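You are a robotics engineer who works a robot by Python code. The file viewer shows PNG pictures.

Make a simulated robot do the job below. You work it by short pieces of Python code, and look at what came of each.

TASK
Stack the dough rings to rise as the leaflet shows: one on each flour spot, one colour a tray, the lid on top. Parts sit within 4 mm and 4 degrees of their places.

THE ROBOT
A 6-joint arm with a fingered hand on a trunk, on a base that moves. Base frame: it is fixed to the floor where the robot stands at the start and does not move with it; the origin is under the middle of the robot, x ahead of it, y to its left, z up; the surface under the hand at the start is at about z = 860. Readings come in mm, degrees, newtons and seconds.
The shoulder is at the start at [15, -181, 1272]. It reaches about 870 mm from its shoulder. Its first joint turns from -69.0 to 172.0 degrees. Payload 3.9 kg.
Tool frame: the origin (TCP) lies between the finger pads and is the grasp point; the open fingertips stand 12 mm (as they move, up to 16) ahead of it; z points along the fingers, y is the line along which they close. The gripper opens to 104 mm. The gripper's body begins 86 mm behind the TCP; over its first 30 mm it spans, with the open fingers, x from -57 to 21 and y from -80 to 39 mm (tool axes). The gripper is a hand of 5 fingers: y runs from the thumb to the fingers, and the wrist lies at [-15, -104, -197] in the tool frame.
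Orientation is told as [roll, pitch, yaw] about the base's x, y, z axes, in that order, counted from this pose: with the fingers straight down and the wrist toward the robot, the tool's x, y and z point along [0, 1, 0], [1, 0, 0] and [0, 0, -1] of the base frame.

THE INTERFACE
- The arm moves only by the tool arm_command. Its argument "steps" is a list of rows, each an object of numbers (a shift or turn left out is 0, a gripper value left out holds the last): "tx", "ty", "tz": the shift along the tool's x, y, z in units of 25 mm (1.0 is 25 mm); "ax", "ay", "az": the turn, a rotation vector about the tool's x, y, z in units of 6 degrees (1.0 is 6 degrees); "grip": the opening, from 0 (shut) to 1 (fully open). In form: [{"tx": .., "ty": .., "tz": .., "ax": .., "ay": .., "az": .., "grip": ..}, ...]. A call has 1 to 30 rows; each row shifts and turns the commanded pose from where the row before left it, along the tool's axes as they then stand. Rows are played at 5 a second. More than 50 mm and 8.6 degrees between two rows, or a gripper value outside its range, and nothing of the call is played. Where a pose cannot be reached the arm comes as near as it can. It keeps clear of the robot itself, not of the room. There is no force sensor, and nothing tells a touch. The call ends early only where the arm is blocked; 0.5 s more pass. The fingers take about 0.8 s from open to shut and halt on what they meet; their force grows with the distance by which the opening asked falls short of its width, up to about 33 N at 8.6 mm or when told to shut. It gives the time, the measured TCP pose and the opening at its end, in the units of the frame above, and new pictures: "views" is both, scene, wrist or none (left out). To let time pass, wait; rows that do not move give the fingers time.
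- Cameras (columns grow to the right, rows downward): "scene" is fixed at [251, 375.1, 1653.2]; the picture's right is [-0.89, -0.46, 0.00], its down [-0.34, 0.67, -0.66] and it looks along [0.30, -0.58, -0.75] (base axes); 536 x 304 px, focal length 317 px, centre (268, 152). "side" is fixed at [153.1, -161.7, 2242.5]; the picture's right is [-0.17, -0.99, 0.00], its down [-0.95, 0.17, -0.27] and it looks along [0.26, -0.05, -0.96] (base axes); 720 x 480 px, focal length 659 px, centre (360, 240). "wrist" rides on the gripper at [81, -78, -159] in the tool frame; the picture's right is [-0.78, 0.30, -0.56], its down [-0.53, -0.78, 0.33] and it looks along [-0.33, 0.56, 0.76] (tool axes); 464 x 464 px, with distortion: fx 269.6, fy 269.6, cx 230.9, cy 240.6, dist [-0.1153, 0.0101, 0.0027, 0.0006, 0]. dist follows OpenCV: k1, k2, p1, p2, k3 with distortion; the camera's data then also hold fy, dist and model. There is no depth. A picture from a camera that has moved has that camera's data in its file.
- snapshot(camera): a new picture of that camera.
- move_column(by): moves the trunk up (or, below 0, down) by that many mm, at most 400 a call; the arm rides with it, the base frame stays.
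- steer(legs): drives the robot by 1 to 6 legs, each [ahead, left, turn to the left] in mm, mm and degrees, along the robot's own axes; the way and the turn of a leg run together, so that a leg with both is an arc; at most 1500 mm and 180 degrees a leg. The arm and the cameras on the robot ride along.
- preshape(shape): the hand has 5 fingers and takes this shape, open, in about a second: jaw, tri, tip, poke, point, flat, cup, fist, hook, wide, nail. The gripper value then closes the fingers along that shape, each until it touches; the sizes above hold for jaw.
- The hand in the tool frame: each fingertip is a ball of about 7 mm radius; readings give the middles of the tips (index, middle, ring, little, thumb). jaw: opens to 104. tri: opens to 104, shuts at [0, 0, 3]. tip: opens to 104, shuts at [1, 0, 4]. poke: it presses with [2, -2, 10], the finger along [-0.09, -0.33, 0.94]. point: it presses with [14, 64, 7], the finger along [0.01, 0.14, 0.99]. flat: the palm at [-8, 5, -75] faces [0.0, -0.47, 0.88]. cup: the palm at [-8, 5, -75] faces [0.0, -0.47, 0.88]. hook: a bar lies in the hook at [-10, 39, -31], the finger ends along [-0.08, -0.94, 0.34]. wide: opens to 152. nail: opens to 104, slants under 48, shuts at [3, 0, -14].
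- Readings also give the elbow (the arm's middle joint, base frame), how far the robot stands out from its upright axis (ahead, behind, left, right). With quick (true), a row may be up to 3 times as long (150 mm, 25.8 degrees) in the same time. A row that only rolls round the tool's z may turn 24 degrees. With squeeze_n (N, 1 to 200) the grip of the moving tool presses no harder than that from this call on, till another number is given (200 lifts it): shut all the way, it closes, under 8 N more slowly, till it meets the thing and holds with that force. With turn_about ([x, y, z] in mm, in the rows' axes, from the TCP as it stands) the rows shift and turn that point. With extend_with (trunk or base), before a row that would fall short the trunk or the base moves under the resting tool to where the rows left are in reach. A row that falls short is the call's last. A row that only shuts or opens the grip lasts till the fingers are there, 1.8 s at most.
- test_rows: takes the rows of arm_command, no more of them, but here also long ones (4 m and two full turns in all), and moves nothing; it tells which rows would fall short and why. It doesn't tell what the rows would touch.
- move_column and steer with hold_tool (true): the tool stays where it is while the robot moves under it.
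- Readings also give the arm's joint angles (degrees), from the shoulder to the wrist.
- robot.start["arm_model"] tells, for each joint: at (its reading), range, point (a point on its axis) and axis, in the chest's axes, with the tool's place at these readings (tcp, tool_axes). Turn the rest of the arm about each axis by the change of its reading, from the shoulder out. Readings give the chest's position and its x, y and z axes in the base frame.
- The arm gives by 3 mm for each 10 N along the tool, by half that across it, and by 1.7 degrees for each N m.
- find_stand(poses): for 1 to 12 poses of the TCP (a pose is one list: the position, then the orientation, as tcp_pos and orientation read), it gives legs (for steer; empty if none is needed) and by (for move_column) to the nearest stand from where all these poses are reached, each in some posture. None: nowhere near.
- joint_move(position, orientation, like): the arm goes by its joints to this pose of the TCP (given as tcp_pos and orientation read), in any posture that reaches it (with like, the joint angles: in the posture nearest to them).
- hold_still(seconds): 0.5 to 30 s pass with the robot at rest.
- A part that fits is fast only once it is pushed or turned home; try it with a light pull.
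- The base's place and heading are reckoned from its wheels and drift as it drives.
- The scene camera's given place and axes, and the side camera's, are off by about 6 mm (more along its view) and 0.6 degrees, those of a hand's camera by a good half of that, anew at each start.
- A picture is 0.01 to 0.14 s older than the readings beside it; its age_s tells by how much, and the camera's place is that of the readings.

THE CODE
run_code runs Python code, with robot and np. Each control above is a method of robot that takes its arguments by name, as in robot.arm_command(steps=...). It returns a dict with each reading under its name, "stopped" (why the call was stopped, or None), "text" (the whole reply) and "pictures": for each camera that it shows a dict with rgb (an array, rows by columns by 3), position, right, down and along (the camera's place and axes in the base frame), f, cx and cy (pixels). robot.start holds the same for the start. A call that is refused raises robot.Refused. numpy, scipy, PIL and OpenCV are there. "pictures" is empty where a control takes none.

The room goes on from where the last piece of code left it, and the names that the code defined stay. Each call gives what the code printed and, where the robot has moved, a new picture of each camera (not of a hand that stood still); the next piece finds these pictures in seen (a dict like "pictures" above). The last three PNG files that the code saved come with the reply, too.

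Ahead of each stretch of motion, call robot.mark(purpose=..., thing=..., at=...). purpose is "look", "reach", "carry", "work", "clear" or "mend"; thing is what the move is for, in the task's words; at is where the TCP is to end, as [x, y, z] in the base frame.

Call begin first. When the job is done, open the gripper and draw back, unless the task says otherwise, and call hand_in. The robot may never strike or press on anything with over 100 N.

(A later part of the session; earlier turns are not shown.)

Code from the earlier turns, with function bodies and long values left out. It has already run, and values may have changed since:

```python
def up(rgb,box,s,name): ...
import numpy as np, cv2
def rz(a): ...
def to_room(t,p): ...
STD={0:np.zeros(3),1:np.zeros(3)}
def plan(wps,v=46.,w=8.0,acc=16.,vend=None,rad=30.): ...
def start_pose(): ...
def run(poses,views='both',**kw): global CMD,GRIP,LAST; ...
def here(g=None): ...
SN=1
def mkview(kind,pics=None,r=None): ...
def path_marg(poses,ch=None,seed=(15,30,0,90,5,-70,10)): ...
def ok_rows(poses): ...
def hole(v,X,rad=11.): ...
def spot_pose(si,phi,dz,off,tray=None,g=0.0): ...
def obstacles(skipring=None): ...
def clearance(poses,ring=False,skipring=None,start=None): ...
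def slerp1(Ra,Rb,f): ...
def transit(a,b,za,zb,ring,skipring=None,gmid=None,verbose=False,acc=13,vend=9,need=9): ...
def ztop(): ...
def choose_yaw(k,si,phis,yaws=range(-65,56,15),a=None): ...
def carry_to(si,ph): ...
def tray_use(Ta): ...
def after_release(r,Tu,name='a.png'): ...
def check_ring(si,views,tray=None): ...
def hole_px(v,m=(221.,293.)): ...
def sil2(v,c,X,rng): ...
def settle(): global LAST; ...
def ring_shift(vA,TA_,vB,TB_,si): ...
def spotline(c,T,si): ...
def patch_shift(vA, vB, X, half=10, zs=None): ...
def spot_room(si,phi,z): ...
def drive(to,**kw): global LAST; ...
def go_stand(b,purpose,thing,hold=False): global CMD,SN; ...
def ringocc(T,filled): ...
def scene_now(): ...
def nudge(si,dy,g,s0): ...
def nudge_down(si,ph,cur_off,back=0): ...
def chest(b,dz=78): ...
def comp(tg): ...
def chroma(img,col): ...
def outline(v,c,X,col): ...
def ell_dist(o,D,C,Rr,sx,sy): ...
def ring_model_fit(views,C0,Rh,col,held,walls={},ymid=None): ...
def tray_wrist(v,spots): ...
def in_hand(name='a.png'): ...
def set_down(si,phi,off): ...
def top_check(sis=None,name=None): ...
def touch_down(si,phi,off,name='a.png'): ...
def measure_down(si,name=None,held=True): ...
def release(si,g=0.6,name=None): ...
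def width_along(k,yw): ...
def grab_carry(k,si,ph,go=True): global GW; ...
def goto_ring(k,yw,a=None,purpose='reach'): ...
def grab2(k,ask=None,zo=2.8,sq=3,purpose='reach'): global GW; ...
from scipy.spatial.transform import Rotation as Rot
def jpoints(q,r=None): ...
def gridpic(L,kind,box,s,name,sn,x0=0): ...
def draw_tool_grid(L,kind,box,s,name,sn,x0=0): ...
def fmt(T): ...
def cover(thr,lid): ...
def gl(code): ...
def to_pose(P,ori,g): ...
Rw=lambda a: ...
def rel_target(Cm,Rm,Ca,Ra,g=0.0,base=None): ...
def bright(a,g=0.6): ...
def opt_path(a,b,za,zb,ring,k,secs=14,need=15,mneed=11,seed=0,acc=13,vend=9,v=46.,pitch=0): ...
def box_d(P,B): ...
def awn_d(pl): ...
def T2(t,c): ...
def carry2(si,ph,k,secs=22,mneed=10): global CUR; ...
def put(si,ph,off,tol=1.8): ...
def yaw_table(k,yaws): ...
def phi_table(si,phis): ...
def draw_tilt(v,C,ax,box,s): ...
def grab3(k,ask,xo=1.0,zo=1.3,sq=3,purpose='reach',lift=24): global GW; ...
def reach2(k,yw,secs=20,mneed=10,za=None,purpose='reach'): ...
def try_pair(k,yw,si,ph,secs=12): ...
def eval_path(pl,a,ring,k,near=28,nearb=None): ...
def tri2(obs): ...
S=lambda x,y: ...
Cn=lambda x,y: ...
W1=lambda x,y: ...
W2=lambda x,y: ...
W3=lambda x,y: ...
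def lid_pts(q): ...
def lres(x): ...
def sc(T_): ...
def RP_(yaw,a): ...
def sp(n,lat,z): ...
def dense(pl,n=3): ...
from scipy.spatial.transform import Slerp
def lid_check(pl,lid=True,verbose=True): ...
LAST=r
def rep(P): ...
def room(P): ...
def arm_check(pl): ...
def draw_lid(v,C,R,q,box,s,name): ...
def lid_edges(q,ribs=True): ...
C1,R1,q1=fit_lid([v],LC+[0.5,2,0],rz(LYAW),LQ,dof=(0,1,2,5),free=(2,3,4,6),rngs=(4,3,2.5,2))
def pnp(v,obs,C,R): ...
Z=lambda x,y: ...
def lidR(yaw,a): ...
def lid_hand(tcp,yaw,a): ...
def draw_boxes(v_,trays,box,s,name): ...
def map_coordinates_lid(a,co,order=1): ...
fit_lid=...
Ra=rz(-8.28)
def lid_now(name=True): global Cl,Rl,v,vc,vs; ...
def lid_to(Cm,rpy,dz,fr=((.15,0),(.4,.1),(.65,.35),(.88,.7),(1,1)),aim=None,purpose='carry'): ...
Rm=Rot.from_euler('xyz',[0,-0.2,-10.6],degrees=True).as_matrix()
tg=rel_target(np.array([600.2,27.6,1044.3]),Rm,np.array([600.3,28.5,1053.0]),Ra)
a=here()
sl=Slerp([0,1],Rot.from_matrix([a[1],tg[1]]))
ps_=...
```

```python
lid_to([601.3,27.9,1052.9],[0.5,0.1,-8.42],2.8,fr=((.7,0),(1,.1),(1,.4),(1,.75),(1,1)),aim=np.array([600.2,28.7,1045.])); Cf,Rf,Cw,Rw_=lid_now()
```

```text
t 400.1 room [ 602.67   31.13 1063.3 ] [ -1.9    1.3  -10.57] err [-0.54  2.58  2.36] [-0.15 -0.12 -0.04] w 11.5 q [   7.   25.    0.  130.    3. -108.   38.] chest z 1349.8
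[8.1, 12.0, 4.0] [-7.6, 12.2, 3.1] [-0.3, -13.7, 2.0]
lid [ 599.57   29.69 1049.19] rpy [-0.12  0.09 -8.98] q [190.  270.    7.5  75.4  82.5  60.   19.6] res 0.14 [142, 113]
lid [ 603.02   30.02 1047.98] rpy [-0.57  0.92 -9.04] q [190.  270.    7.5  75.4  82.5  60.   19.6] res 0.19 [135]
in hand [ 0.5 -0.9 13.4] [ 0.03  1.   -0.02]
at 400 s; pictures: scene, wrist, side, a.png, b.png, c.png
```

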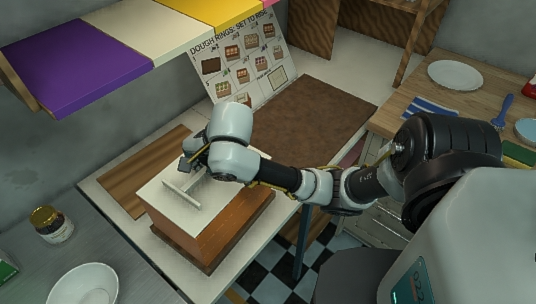

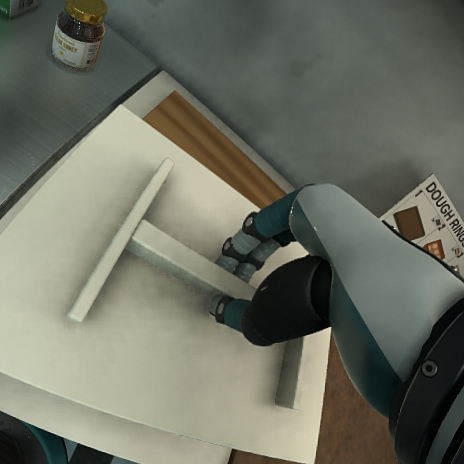

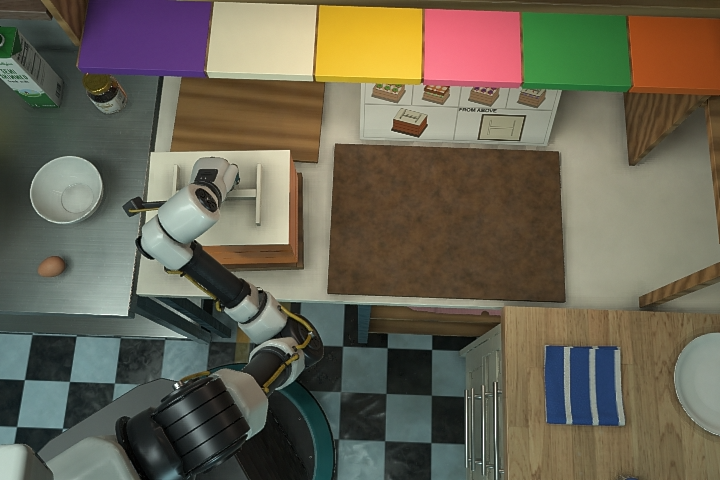

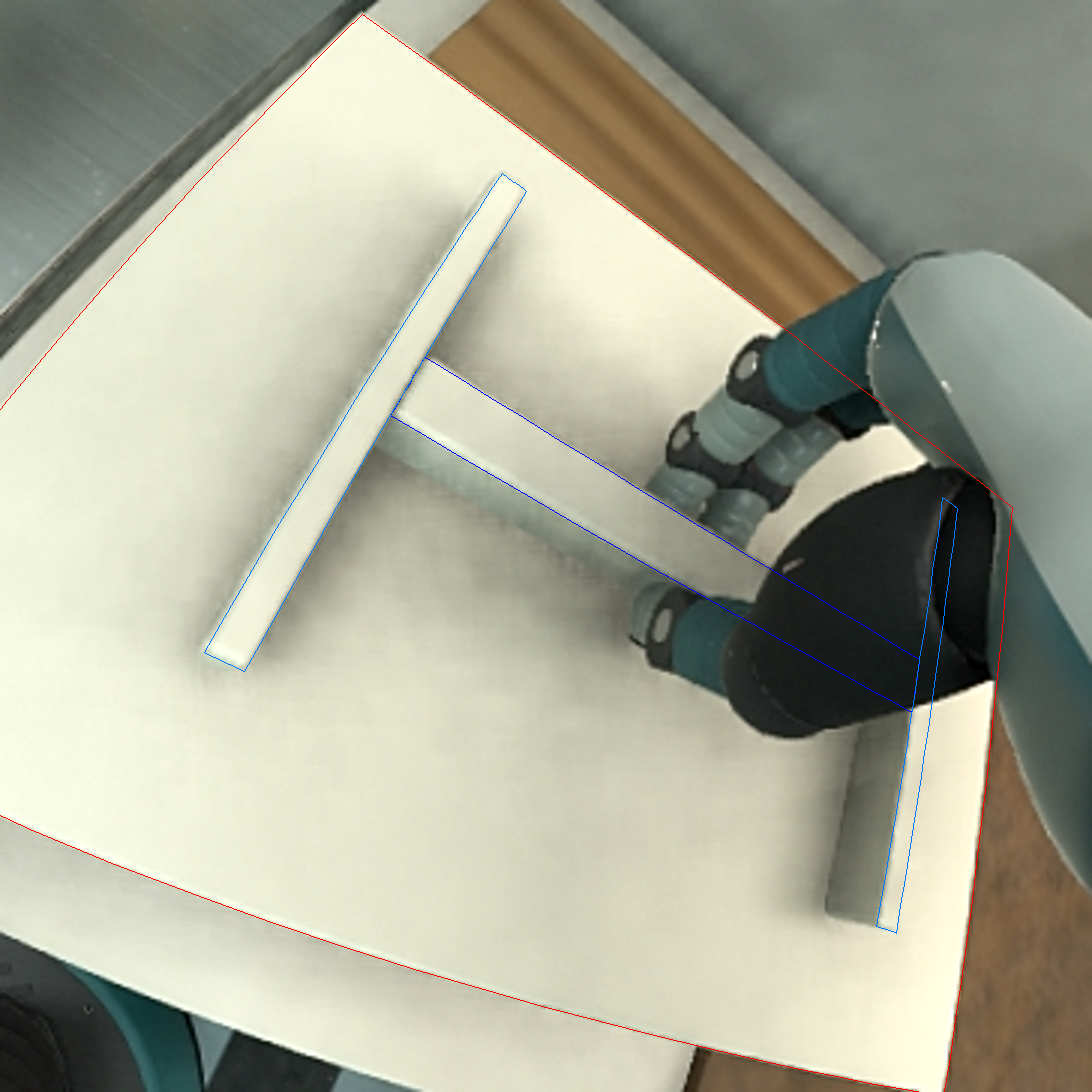

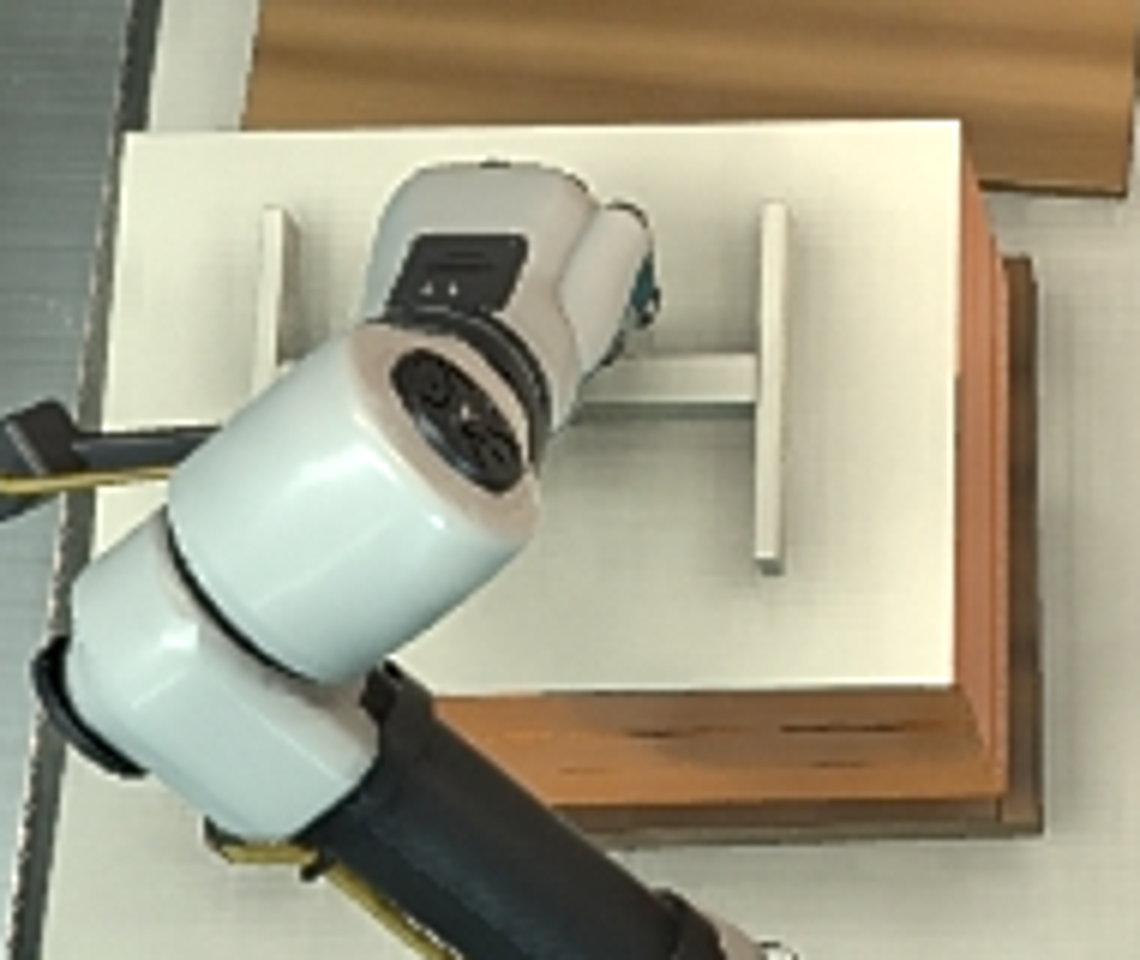

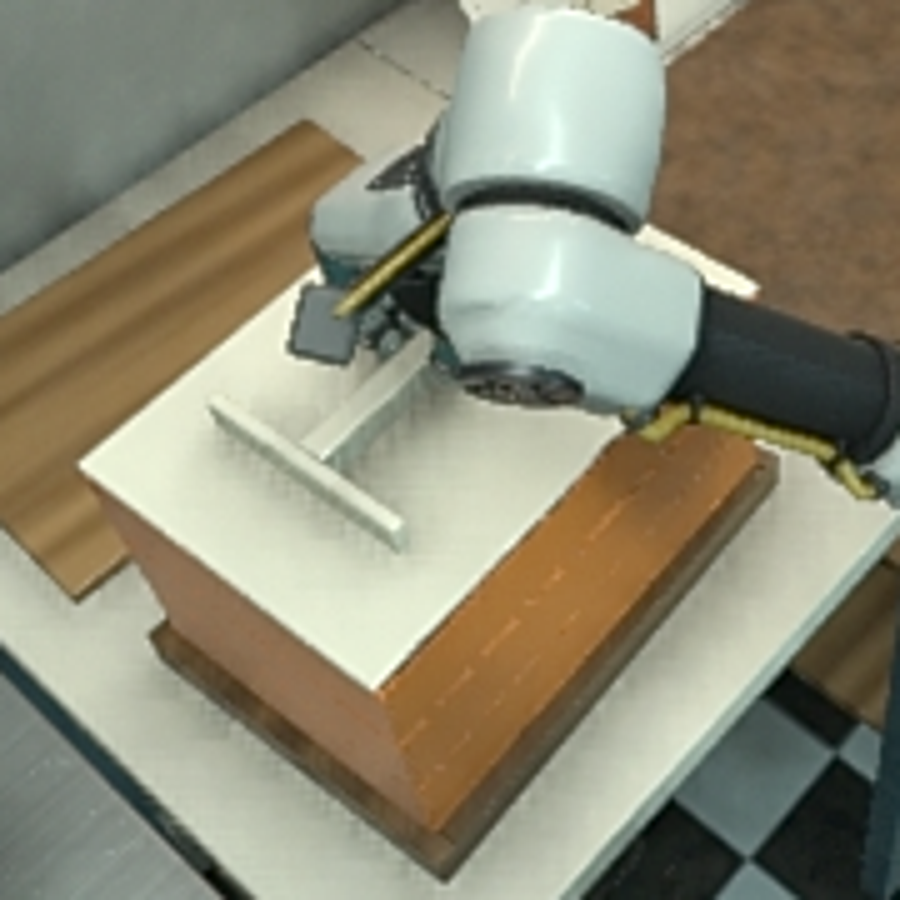

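```python
lid_to([599.7,29.5,1048.2],[-0.3,0.3,-8.95],-1.2,fr=((.6,.1),(1,.35),(1,.65),(1,.9),(1,1)),aim=np.array([600.2,28.7,1045.])); Cf,Rf,Cw,Rw_=lid_now()
```

```text
t 401.4 room [ 606.11   28.79 1058.7 ] [-1.5   0.8  -9.77] err [2.44 1.01 2.14] [-0.1  -0.34  0.08] w 11.3 q [   5.   27.    0.  130.    5. -106.   39.] chest z 1349.8
[8.1, 12.0, 4.0] [-7.6, 12.2, 3.1] [-0.3, -13.7, 2.0]
lid [ 601.31   28.02 1044.28] rpy [ 0.25 -0.91 -8.15] q [190.  270.    7.5  75.4  82.5  60.   19.6] res 0.15 [137, 119]
lid [ 603.29   28.67 1045.9 ] rpy [-0.36 -0.43 -8.17] q [190.  270.    7.5  75.4  82.5  60.   19.6] res 0.11 [135]
in hand [ 0.6 -1.  13.3] [ 0.03  1.   -0.02]
at 401 s; pictures: scene, wrist, side, a.png, b.png, c.png
```

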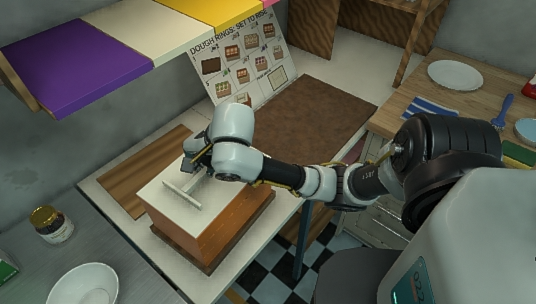

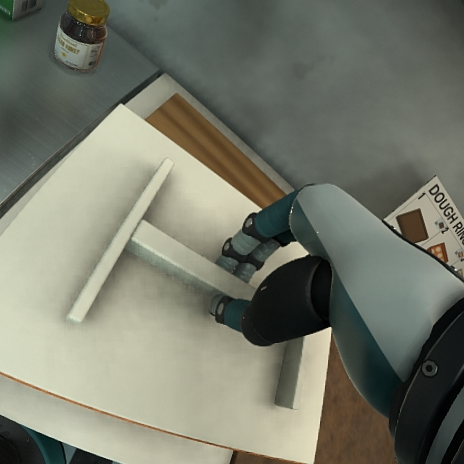

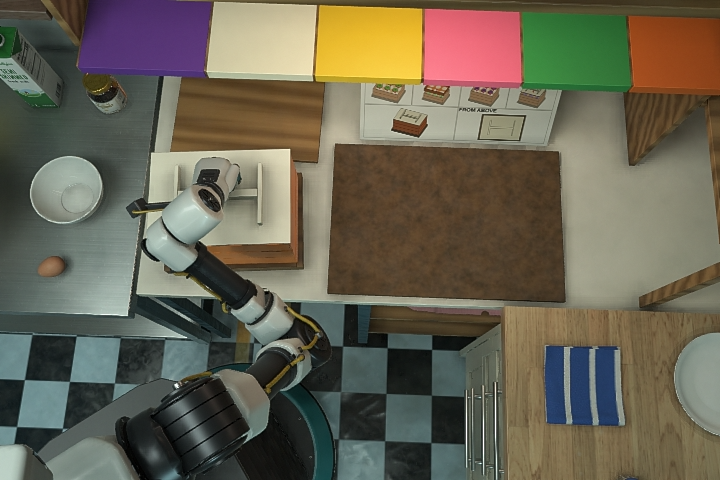

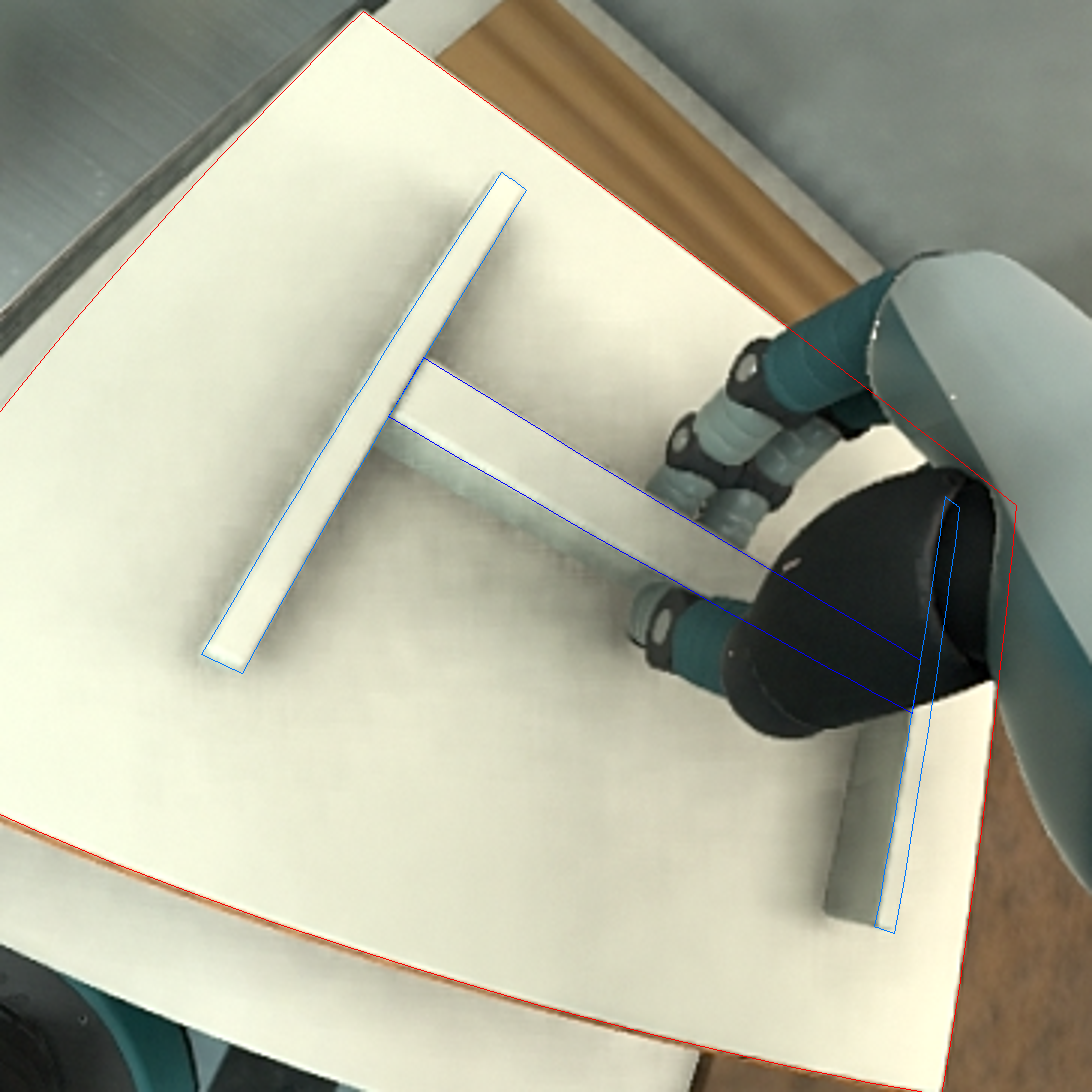

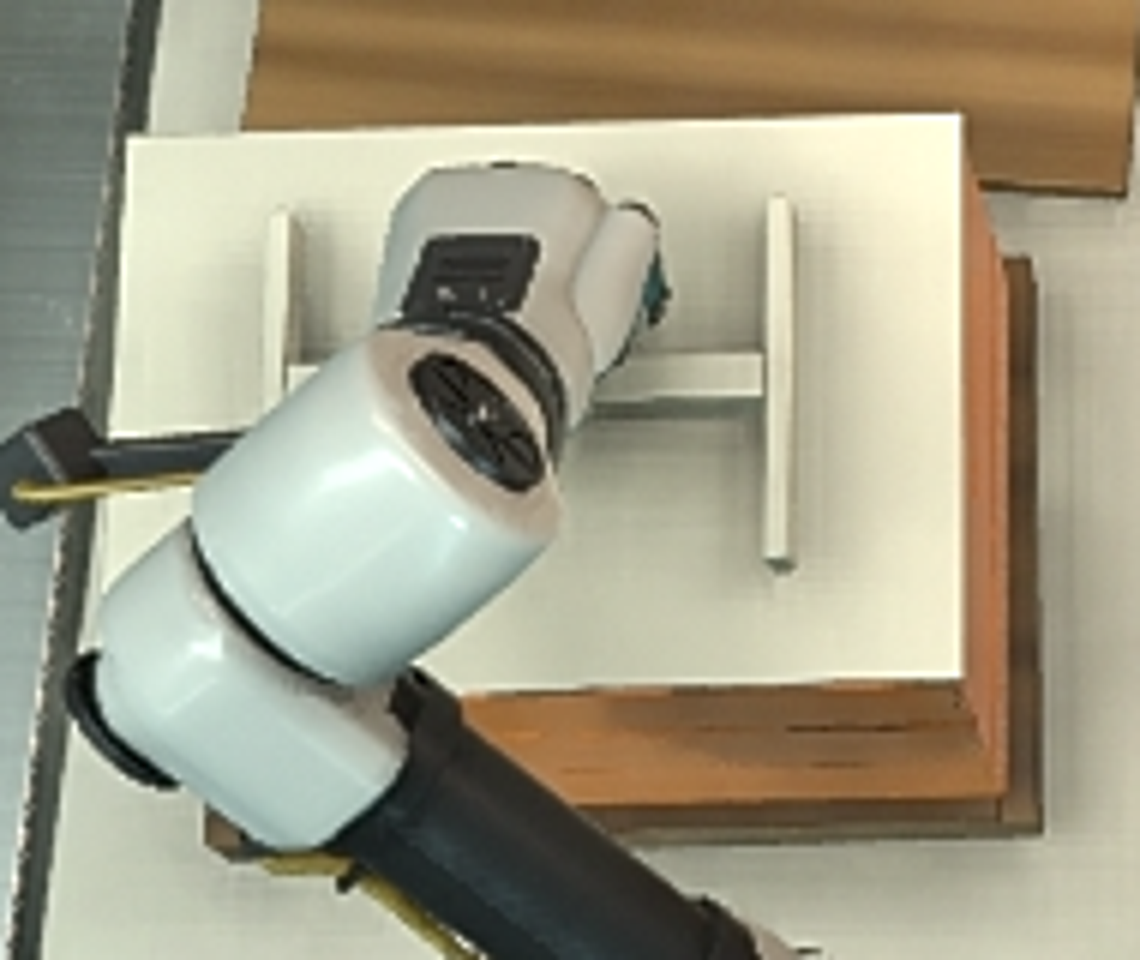

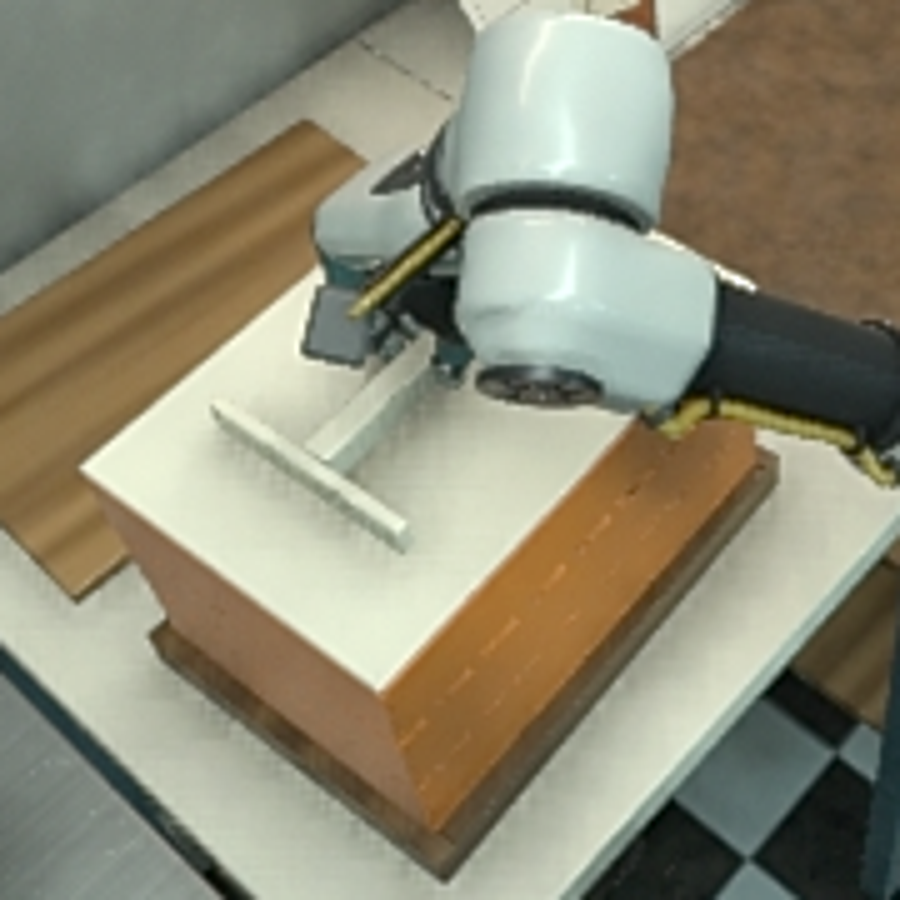

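```python
p,R=start_pose(); p2=p+[0,0,-2.0]
robot.mark(purpose='work',thing='lid',at=[float(x) for x in p2]); run([(p2,R,0.0),(p2,R,0.0)],views=None)
robot.mark(purpose='clear',thing='lid',at=[float(x) for x in p+[0,0,1.5]]); run([(p+[0,0,1.5],R,0.38)],views='wrist')
Cf,Rf,Cw,Rw_=lid_now()
a=here(); best=[]
for end,yw,pt in (([560,-210,1120],-15,-18),([580,-240,1110],-15,-15),([540,-230,1110],-25,-20),([600,-230,1110],-10,-12)):
    e=to_pose(end,[0,pt,yw],0.6); w=(a[0]+[0,0,34],Rot.from_rotvec(rz(-10)@np.array([0,np.radians(-5),0])).as_matrix()@a[1],0.4)
    pl=plan([a,(a[0]+[0,0,14],a[1],0.38),w,e],v=36,acc=11,vend=8,rad=14); Q,m=path_marg(pl)
    print(end,len(pl),m.min().round(),awn_d(pl).round(),[int(P[0][2]) for P in pl[:5]],[round(float(np.hypot(*(P[0]-a[0])[:2]))) for P in pl[:5]]); best.append(pl)
```

```text
t 401.8 room [ 606.     29.08 1058.4 ] [-1.5   0.8  -9.77] err [2.34 1.31 3.84] [-0.1  -0.34  0.08] w 11.4 q [   5.   26.    0.  130.    4. -106.   39.] chest z 1349.8
t 402.5 room [ 606.02   28.28 1058.8 ] [-1.5   0.9  -9.77] err [2.34 0.51 0.74] [-0.08 -0.25  0.08] w 20.5 q [   5.   27.    0.  130.    5. -106.   39.] chest z 1349.8
lid [ 601.16   28.   1044.26] rpy [ 0.27 -0.93 -8.16] q [190.  270.    7.5  75.4  82.5  60.   19.6] res 0.14 [138, 120]
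lid [ 603.14   28.66 1045.81] rpy [-0.35 -0.43 -8.22] q [190.  270.    7.5  75.4  82.5  60.   19.6] res 0.14 [135]
in hand [ 1.1 -1.1 13.4] [ 0.03  1.   -0.02]
[560, -210, 1120] 12 -41.0 156.0 [1065, 1082, 1093, 1097, 1101] [0, 0, 16, 49, 82]
[580, -240, 1110] 13 -46.0 156.0 [1065, 1081, 1093, 1095, 1097] [0, 0, 15, 48, 80]
[540, -230, 1110] 12 -38.0 156.0 [1066, 1083, 1093, 1095, 1098] [0, 0, 21, 56, 92]
[600, -230, 1110] 12 -49.0 150.0 [1065, 1083, 1093, 1095, 1098] [0, 0, 19, 54, 89]
at 403 s; pictures: scene, wrist, side, a.png, b.png, c.png
```

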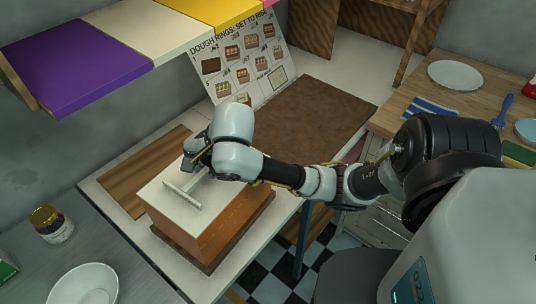

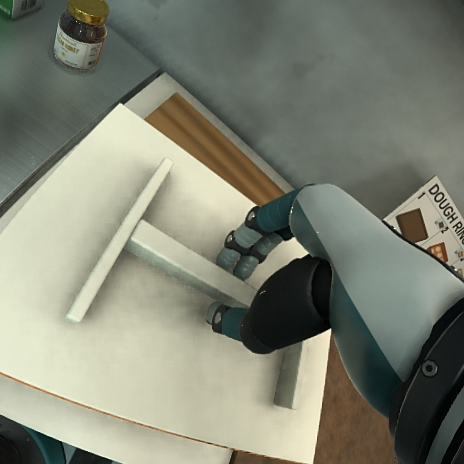

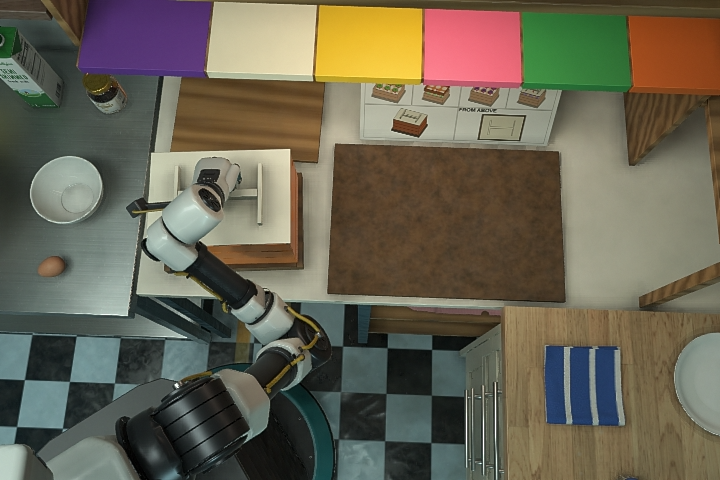

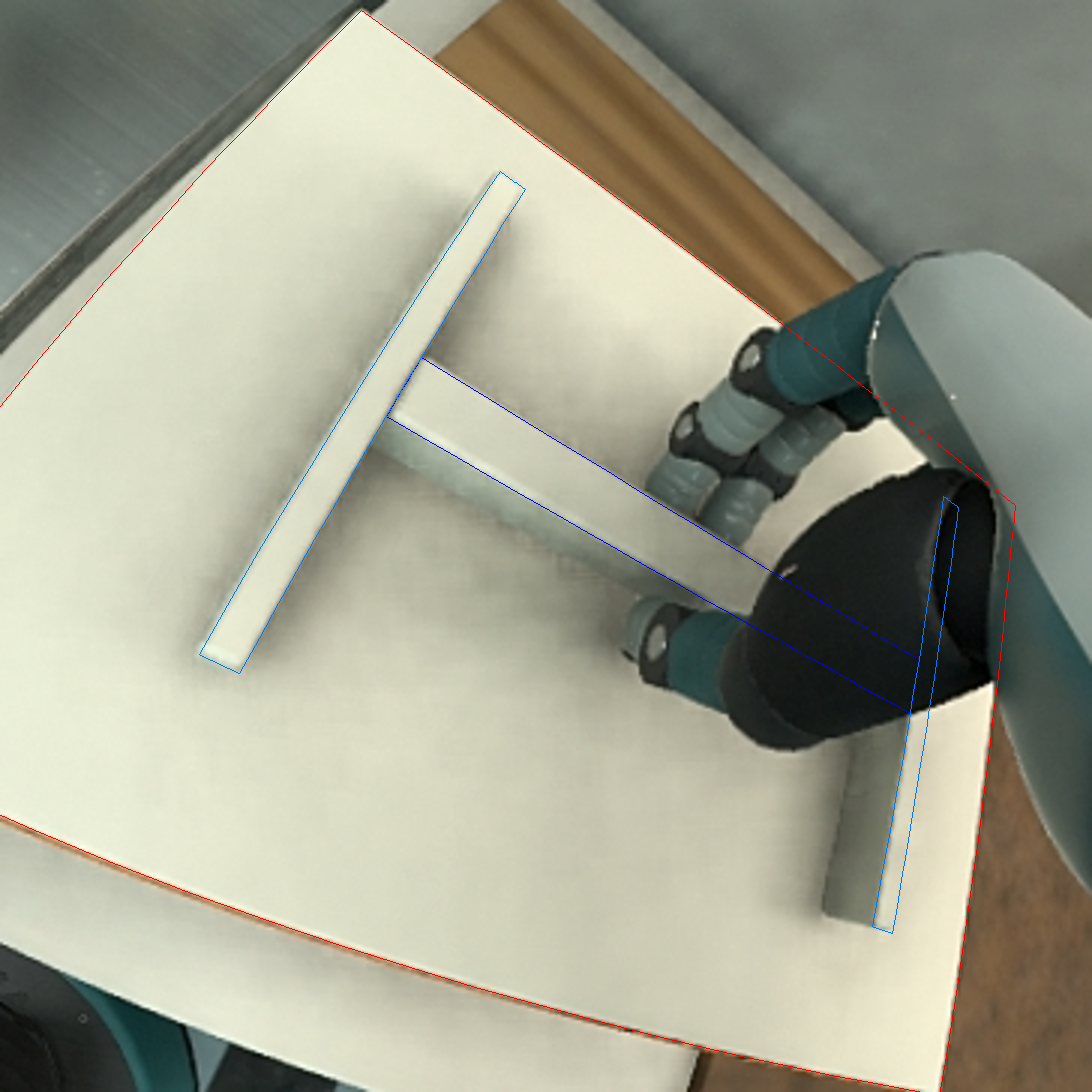

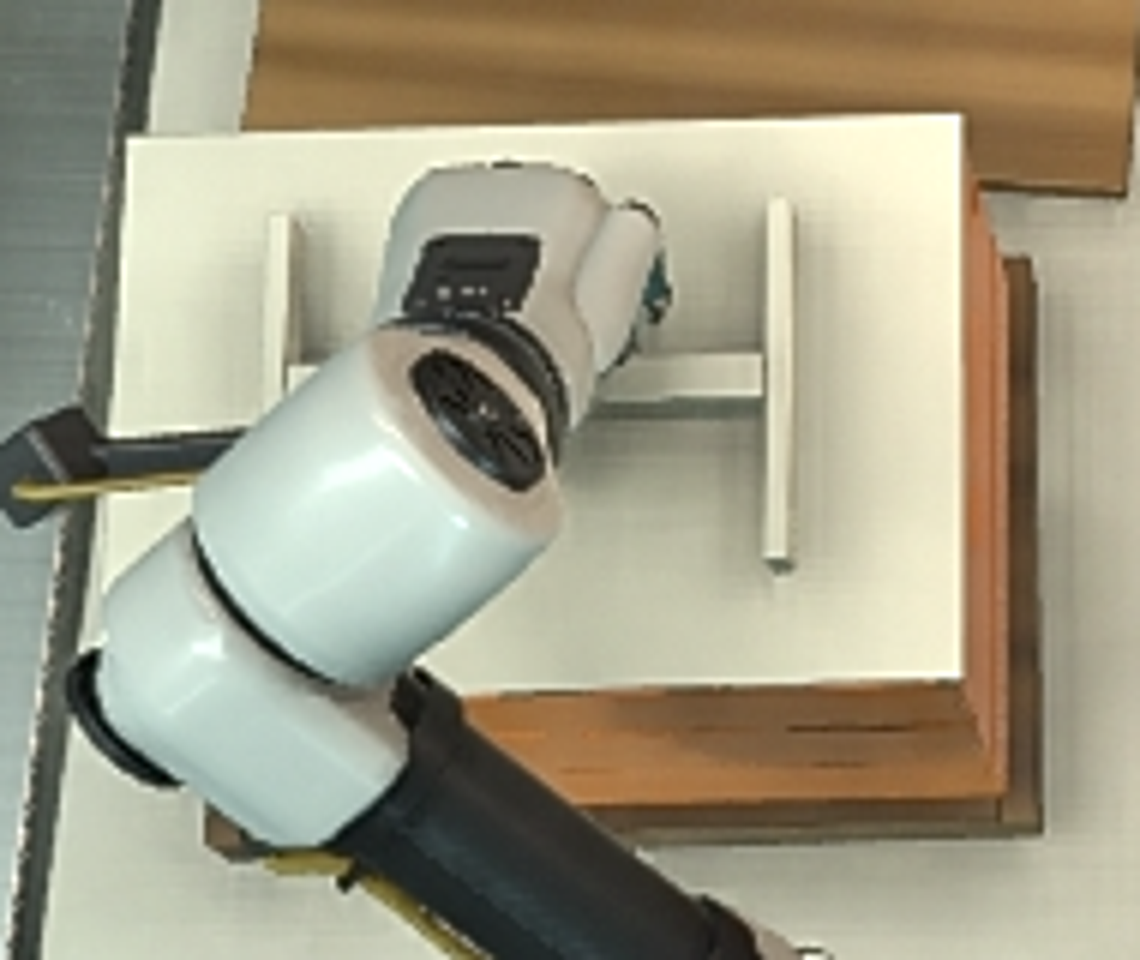

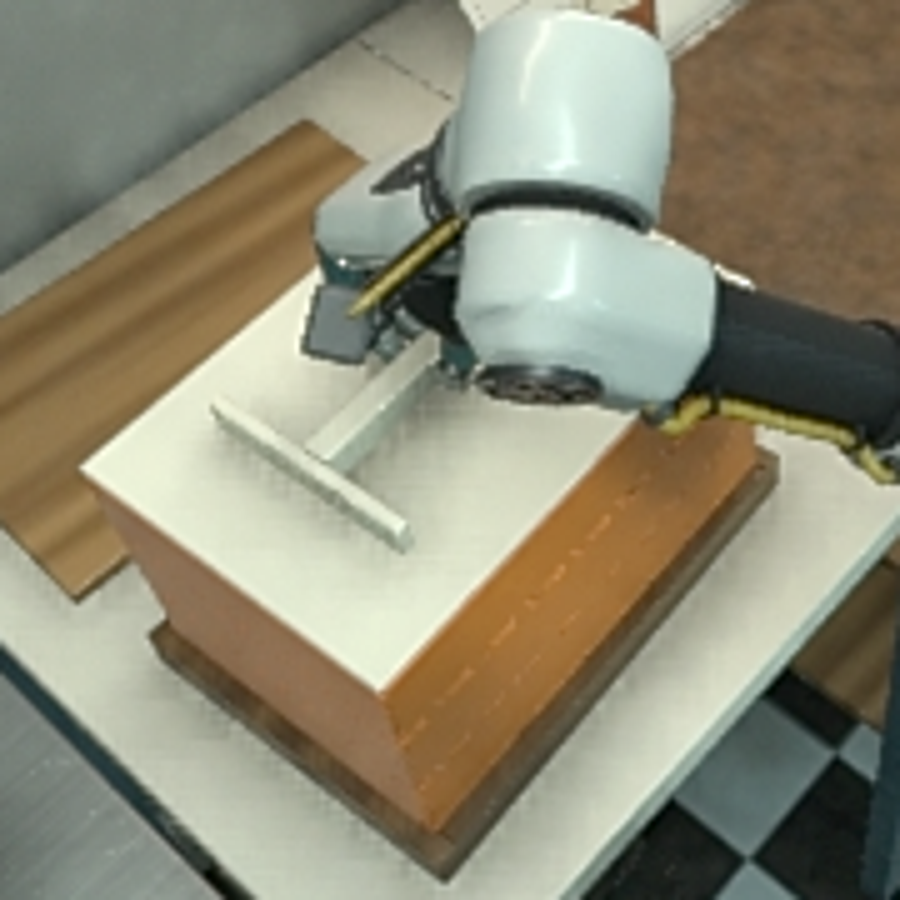

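```python
import inspect
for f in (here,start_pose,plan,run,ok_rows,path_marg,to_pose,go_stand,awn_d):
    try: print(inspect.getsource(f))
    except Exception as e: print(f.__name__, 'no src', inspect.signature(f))
print(here())
print(start_pose())
```

```text
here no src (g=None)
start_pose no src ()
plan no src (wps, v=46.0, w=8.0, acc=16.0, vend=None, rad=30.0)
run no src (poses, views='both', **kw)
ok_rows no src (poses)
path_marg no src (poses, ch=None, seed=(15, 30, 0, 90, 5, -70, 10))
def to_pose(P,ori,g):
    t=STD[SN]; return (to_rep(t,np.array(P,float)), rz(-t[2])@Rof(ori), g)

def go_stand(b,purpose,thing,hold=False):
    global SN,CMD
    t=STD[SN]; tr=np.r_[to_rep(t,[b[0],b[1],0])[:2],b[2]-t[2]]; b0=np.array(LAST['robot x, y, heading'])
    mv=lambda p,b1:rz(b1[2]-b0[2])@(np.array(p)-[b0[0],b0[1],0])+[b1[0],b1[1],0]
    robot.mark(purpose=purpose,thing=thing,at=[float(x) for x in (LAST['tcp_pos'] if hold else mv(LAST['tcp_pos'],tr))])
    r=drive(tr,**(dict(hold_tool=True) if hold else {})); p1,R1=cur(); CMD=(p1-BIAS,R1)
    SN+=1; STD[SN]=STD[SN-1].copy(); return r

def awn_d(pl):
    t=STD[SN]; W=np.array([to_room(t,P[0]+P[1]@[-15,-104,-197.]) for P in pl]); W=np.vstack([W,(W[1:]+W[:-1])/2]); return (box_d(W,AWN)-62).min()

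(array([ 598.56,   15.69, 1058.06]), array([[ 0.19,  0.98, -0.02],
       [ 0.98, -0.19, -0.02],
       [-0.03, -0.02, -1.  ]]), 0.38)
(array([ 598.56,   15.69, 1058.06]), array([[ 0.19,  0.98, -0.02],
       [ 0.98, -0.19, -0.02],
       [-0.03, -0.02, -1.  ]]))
at 403 s; pictures: none, as the robot has not moved
```

```python
t=STD[SN]
p0,R0=start_pose()[:2]
print(t, to_room(t,p0), LAST['robot x, y, heading'])
print({k:v for k,v in LAST.items() if k not in('pictures','text')})
for dz,back in ((35,0),(50,0),(60,0),(60,20),(70,40)):
    d=rz(LAST['robot x, y, heading'][2])@np.array([-back,0,0.])
    wps=[(p0+[0,0,25],R0,0.38),(p0+[0,0,dz]+d,R0,0.45)]
    pl=plan(wps,v=20,acc=10)
    Q,m=path_marg(pl)
    print(dz,back,len(pl),np.round(m,1),np.round(Q[-1],1),round(awn_d(pl),1),ok_rows(pl))
```

```text
[ 7.   12.08  0.93] [ 603.69   27.74 1058.06] [97.4, 203.6, 22.1]
{'stopped': None, 'time_s': 402.5, 'tcp_pos': [599.1295808157333, 15.707891326815158, 1059.224916230402], 'orientation': [-1.598867079779898, 0.7708987926057825, -10.697518765310981], 'gripper_width': 20.5, 'shape': 'tri', 'fingertips': [[9.2, 17.0, 4.3], [-8.1, 15.8, 3.9], [-25.5, -4.8, -65.1], [-37.4, -5.6, -70.2], [0.2, -18.6, 3.0]], 'joint angles': [5.2, 26.8, 0.0, 130.3, 4.7, -106.0, 39.3], 'elbow': [287.8, -79.8, 1059.9], "joints allow a turn about the tool's z of": [30.0, -20.0], 'trunk travel left (down, up)': [-453.0, 4.0], 'robot x, y, heading': [97.4, 203.6, 22.1], 'stands out': [442.0, 317.0, 292.0, 423.0], 'chest position': [74.4, 187.0, 1349.8], 'chest axes': [[0.927, 0.375, -0.0004], [-0.375, 0.927, 0.0029], [0.0015, -0.0026, 1.0]]}
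35 0 2 [4.5 3.6] [   8.7   31.1    0.   132.7   10.3 -111.4   42. ] 155.2 True
50 0 3 [4.3 1.8 0.9] [  10.9   32.     0.   133.5   11.8 -114.1   42.3] 155.2 True
would fall short: row 3 (row 3: joint 5 at its end (1 is at the shoulder); short by 5.0 mm and 0.0 degrees; another posture of the arm reaches the last pose; with extend_with the robot looks for a place from which the rows are in reach)
60 0 4 [ 4.4  2.1 -0.1 -0.9] [  12.5   32.5    0.   133.9   12.8 -115.9   42.4] 155.2 False
60 20 4 [4.5 2.6 1.4 1.2] [   6.6   40.8    0.   139.    19.8 -113.8   51.5] 157.8 True
70 40 5 [  4.7   3.3   2.2  -8.8 -20.3] [  -3.3   62.7    0.   145.1   33.8 -104.    72. ] 158.9 True
at 403 s; pictures: scene, wrist, side
```

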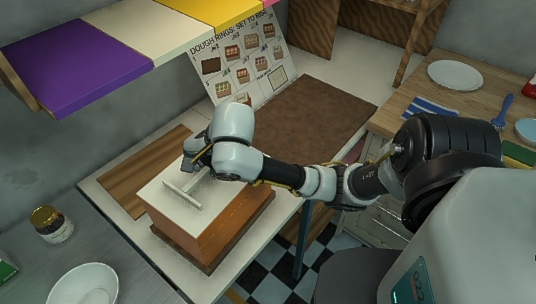

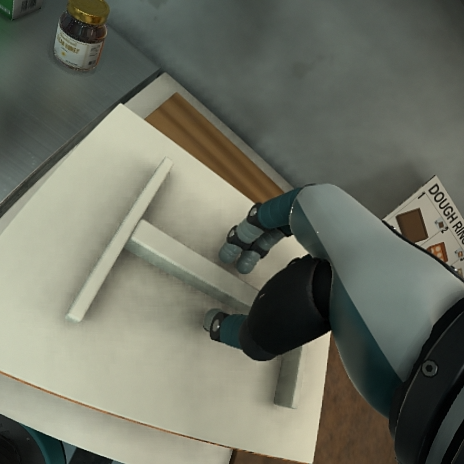

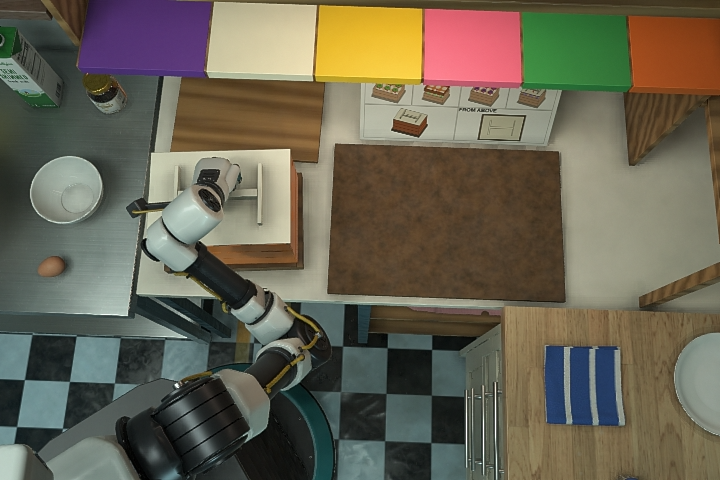

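```python
d=rz(LAST['robot x, y, heading'][2])@np.array([-12,0,0.])
wps=[(p0+[0,0,26],R0,0.42),(p0+[0,0,55]+d,R0,0.7)]
pl=plan(wps,v=22,acc=10,rad=10)
Q,m=path_marg(pl)
print([np.round(P[0]-p0,1).tolist()+[round(P[2],2)] for P in pl],np.round(m,1))
if ok_rows(pl):
    robot.mark(purpose='clear',thing='lid',at=[float(x) for x in pl[-1][0]])
    r=run(pl,views='both')
    print(r['stopped'],r['tcp_pos'],r['orientation'],r['gripper_width'],r['joint angles'])
```

```text
[[-1.8, -0.7, 30.6, 0.46], [-5.9, -2.4, 41.4, 0.57], [-9.7, -3.9, 51.3, 0.66], [-11.1, -4.5, 55.0, 0.7]] [4.5 2.7 1.2 0.7]
t 404.2 room [ 592.41   22.46 1114.3 ] [-1.5   0.9  -9.77] err [-0.24 -0.58  1.24] [ -1.41   1.04 -10.69] w 70.2 q [  10.   33.    0.  137.   13. -116.   44.] chest z 1349.8
None [587.2, 10.6, 1114.3] [-1.5, 0.9, -10.7] 70.2 [10.1, 33.4, 0.0, 136.9, 13.0, -116.3, 44.0]
at 404 s; pictures: scene, wrist, side
```

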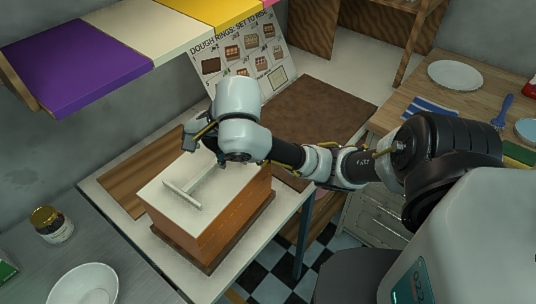

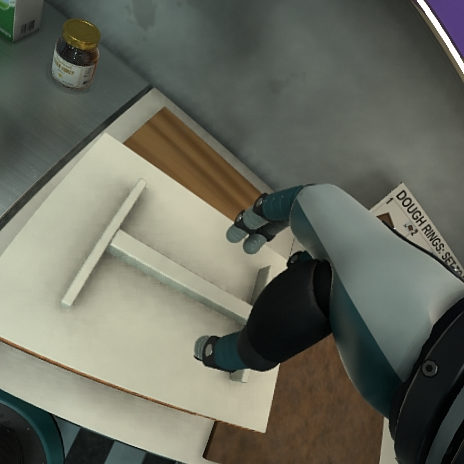

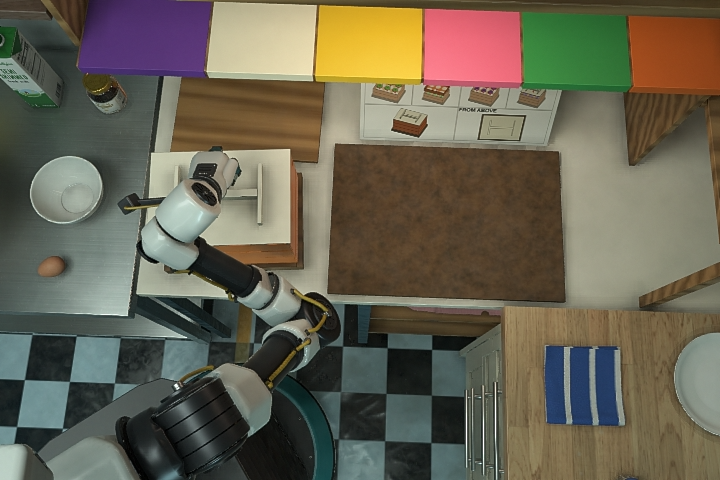

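```python
r=go_stand((-55,190,23),'clear','lid')
print(r['stopped'],r['tcp_pos'],r['robot x, y, heading'],r['gripper_width'])
```

```text
{'stopped': None, 'time_s': 406.3, 'tcp_pos': [434.1, -4.5, 1114.7], 'orientation': [-1.5, 0.9, -11.1], 'gripper_width': 70.3, 'joint angles': [10.0, 33.5, 0.0, 136.9, 13.0, -116.2, 44.1], 'robot x, y, heading': [-50.2, 183.8, 21.6], 'chest position': [-78.9, 172.9, 1348.9]}
None [434.1, -4.5, 1114.7] [-50.2, 183.8, 21.6] 70.3
at 406 s; pictures: scene, wrist, side
```

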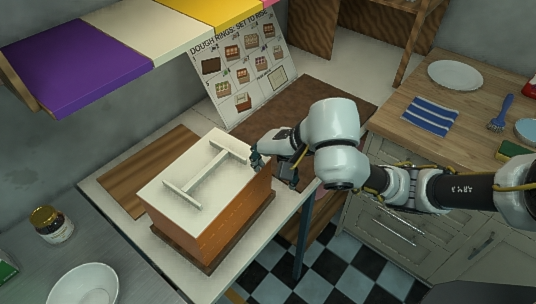

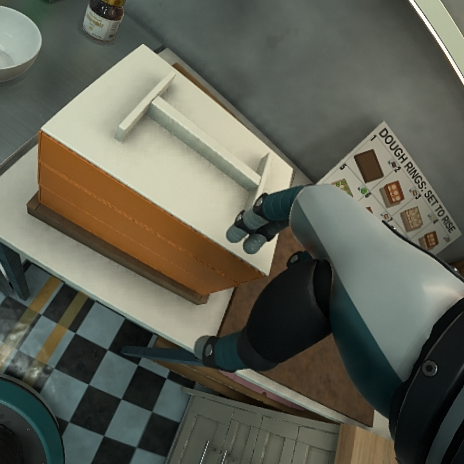

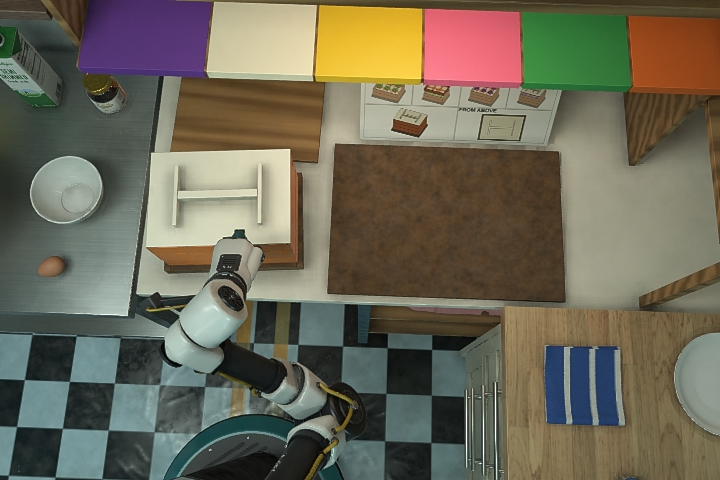

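```python
ps=robot.snapshot(camera='side')['pictures']; pc=robot.snapshot(camera='scene')['pictures']; pw=robot.snapshot(camera='wrist')['pictures']
vs=mkview('side',ps); vc=mkview('scene',pc)
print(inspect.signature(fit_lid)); print(Cf, q1)
try:
    res=fit_lid([vs,vc],Cf,Rf,q1,dof=range(6))
    print(res)
except Exception as e:
    print('err',e)
up(pw['wrist']['rgb'],(10,30,310,320),3,'fin_w.png')
up(ps['side']['rgb'],(130,70,570,290),3,'fin_s.png')
up(pc['scene']['rgb'],(120,20,310,290),4,'fin_c.png')
```

```text
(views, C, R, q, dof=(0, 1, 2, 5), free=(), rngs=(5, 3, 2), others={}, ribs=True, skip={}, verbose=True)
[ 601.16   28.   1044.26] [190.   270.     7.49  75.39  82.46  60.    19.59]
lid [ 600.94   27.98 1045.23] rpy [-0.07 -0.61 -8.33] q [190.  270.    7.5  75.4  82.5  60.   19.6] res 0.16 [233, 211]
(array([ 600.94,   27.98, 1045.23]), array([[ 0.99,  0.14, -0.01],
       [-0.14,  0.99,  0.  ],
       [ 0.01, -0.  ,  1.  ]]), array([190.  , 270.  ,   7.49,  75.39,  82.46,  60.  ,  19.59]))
at 406 s; pictures: fin_w.png, fin_s.png, fin_c.png
```

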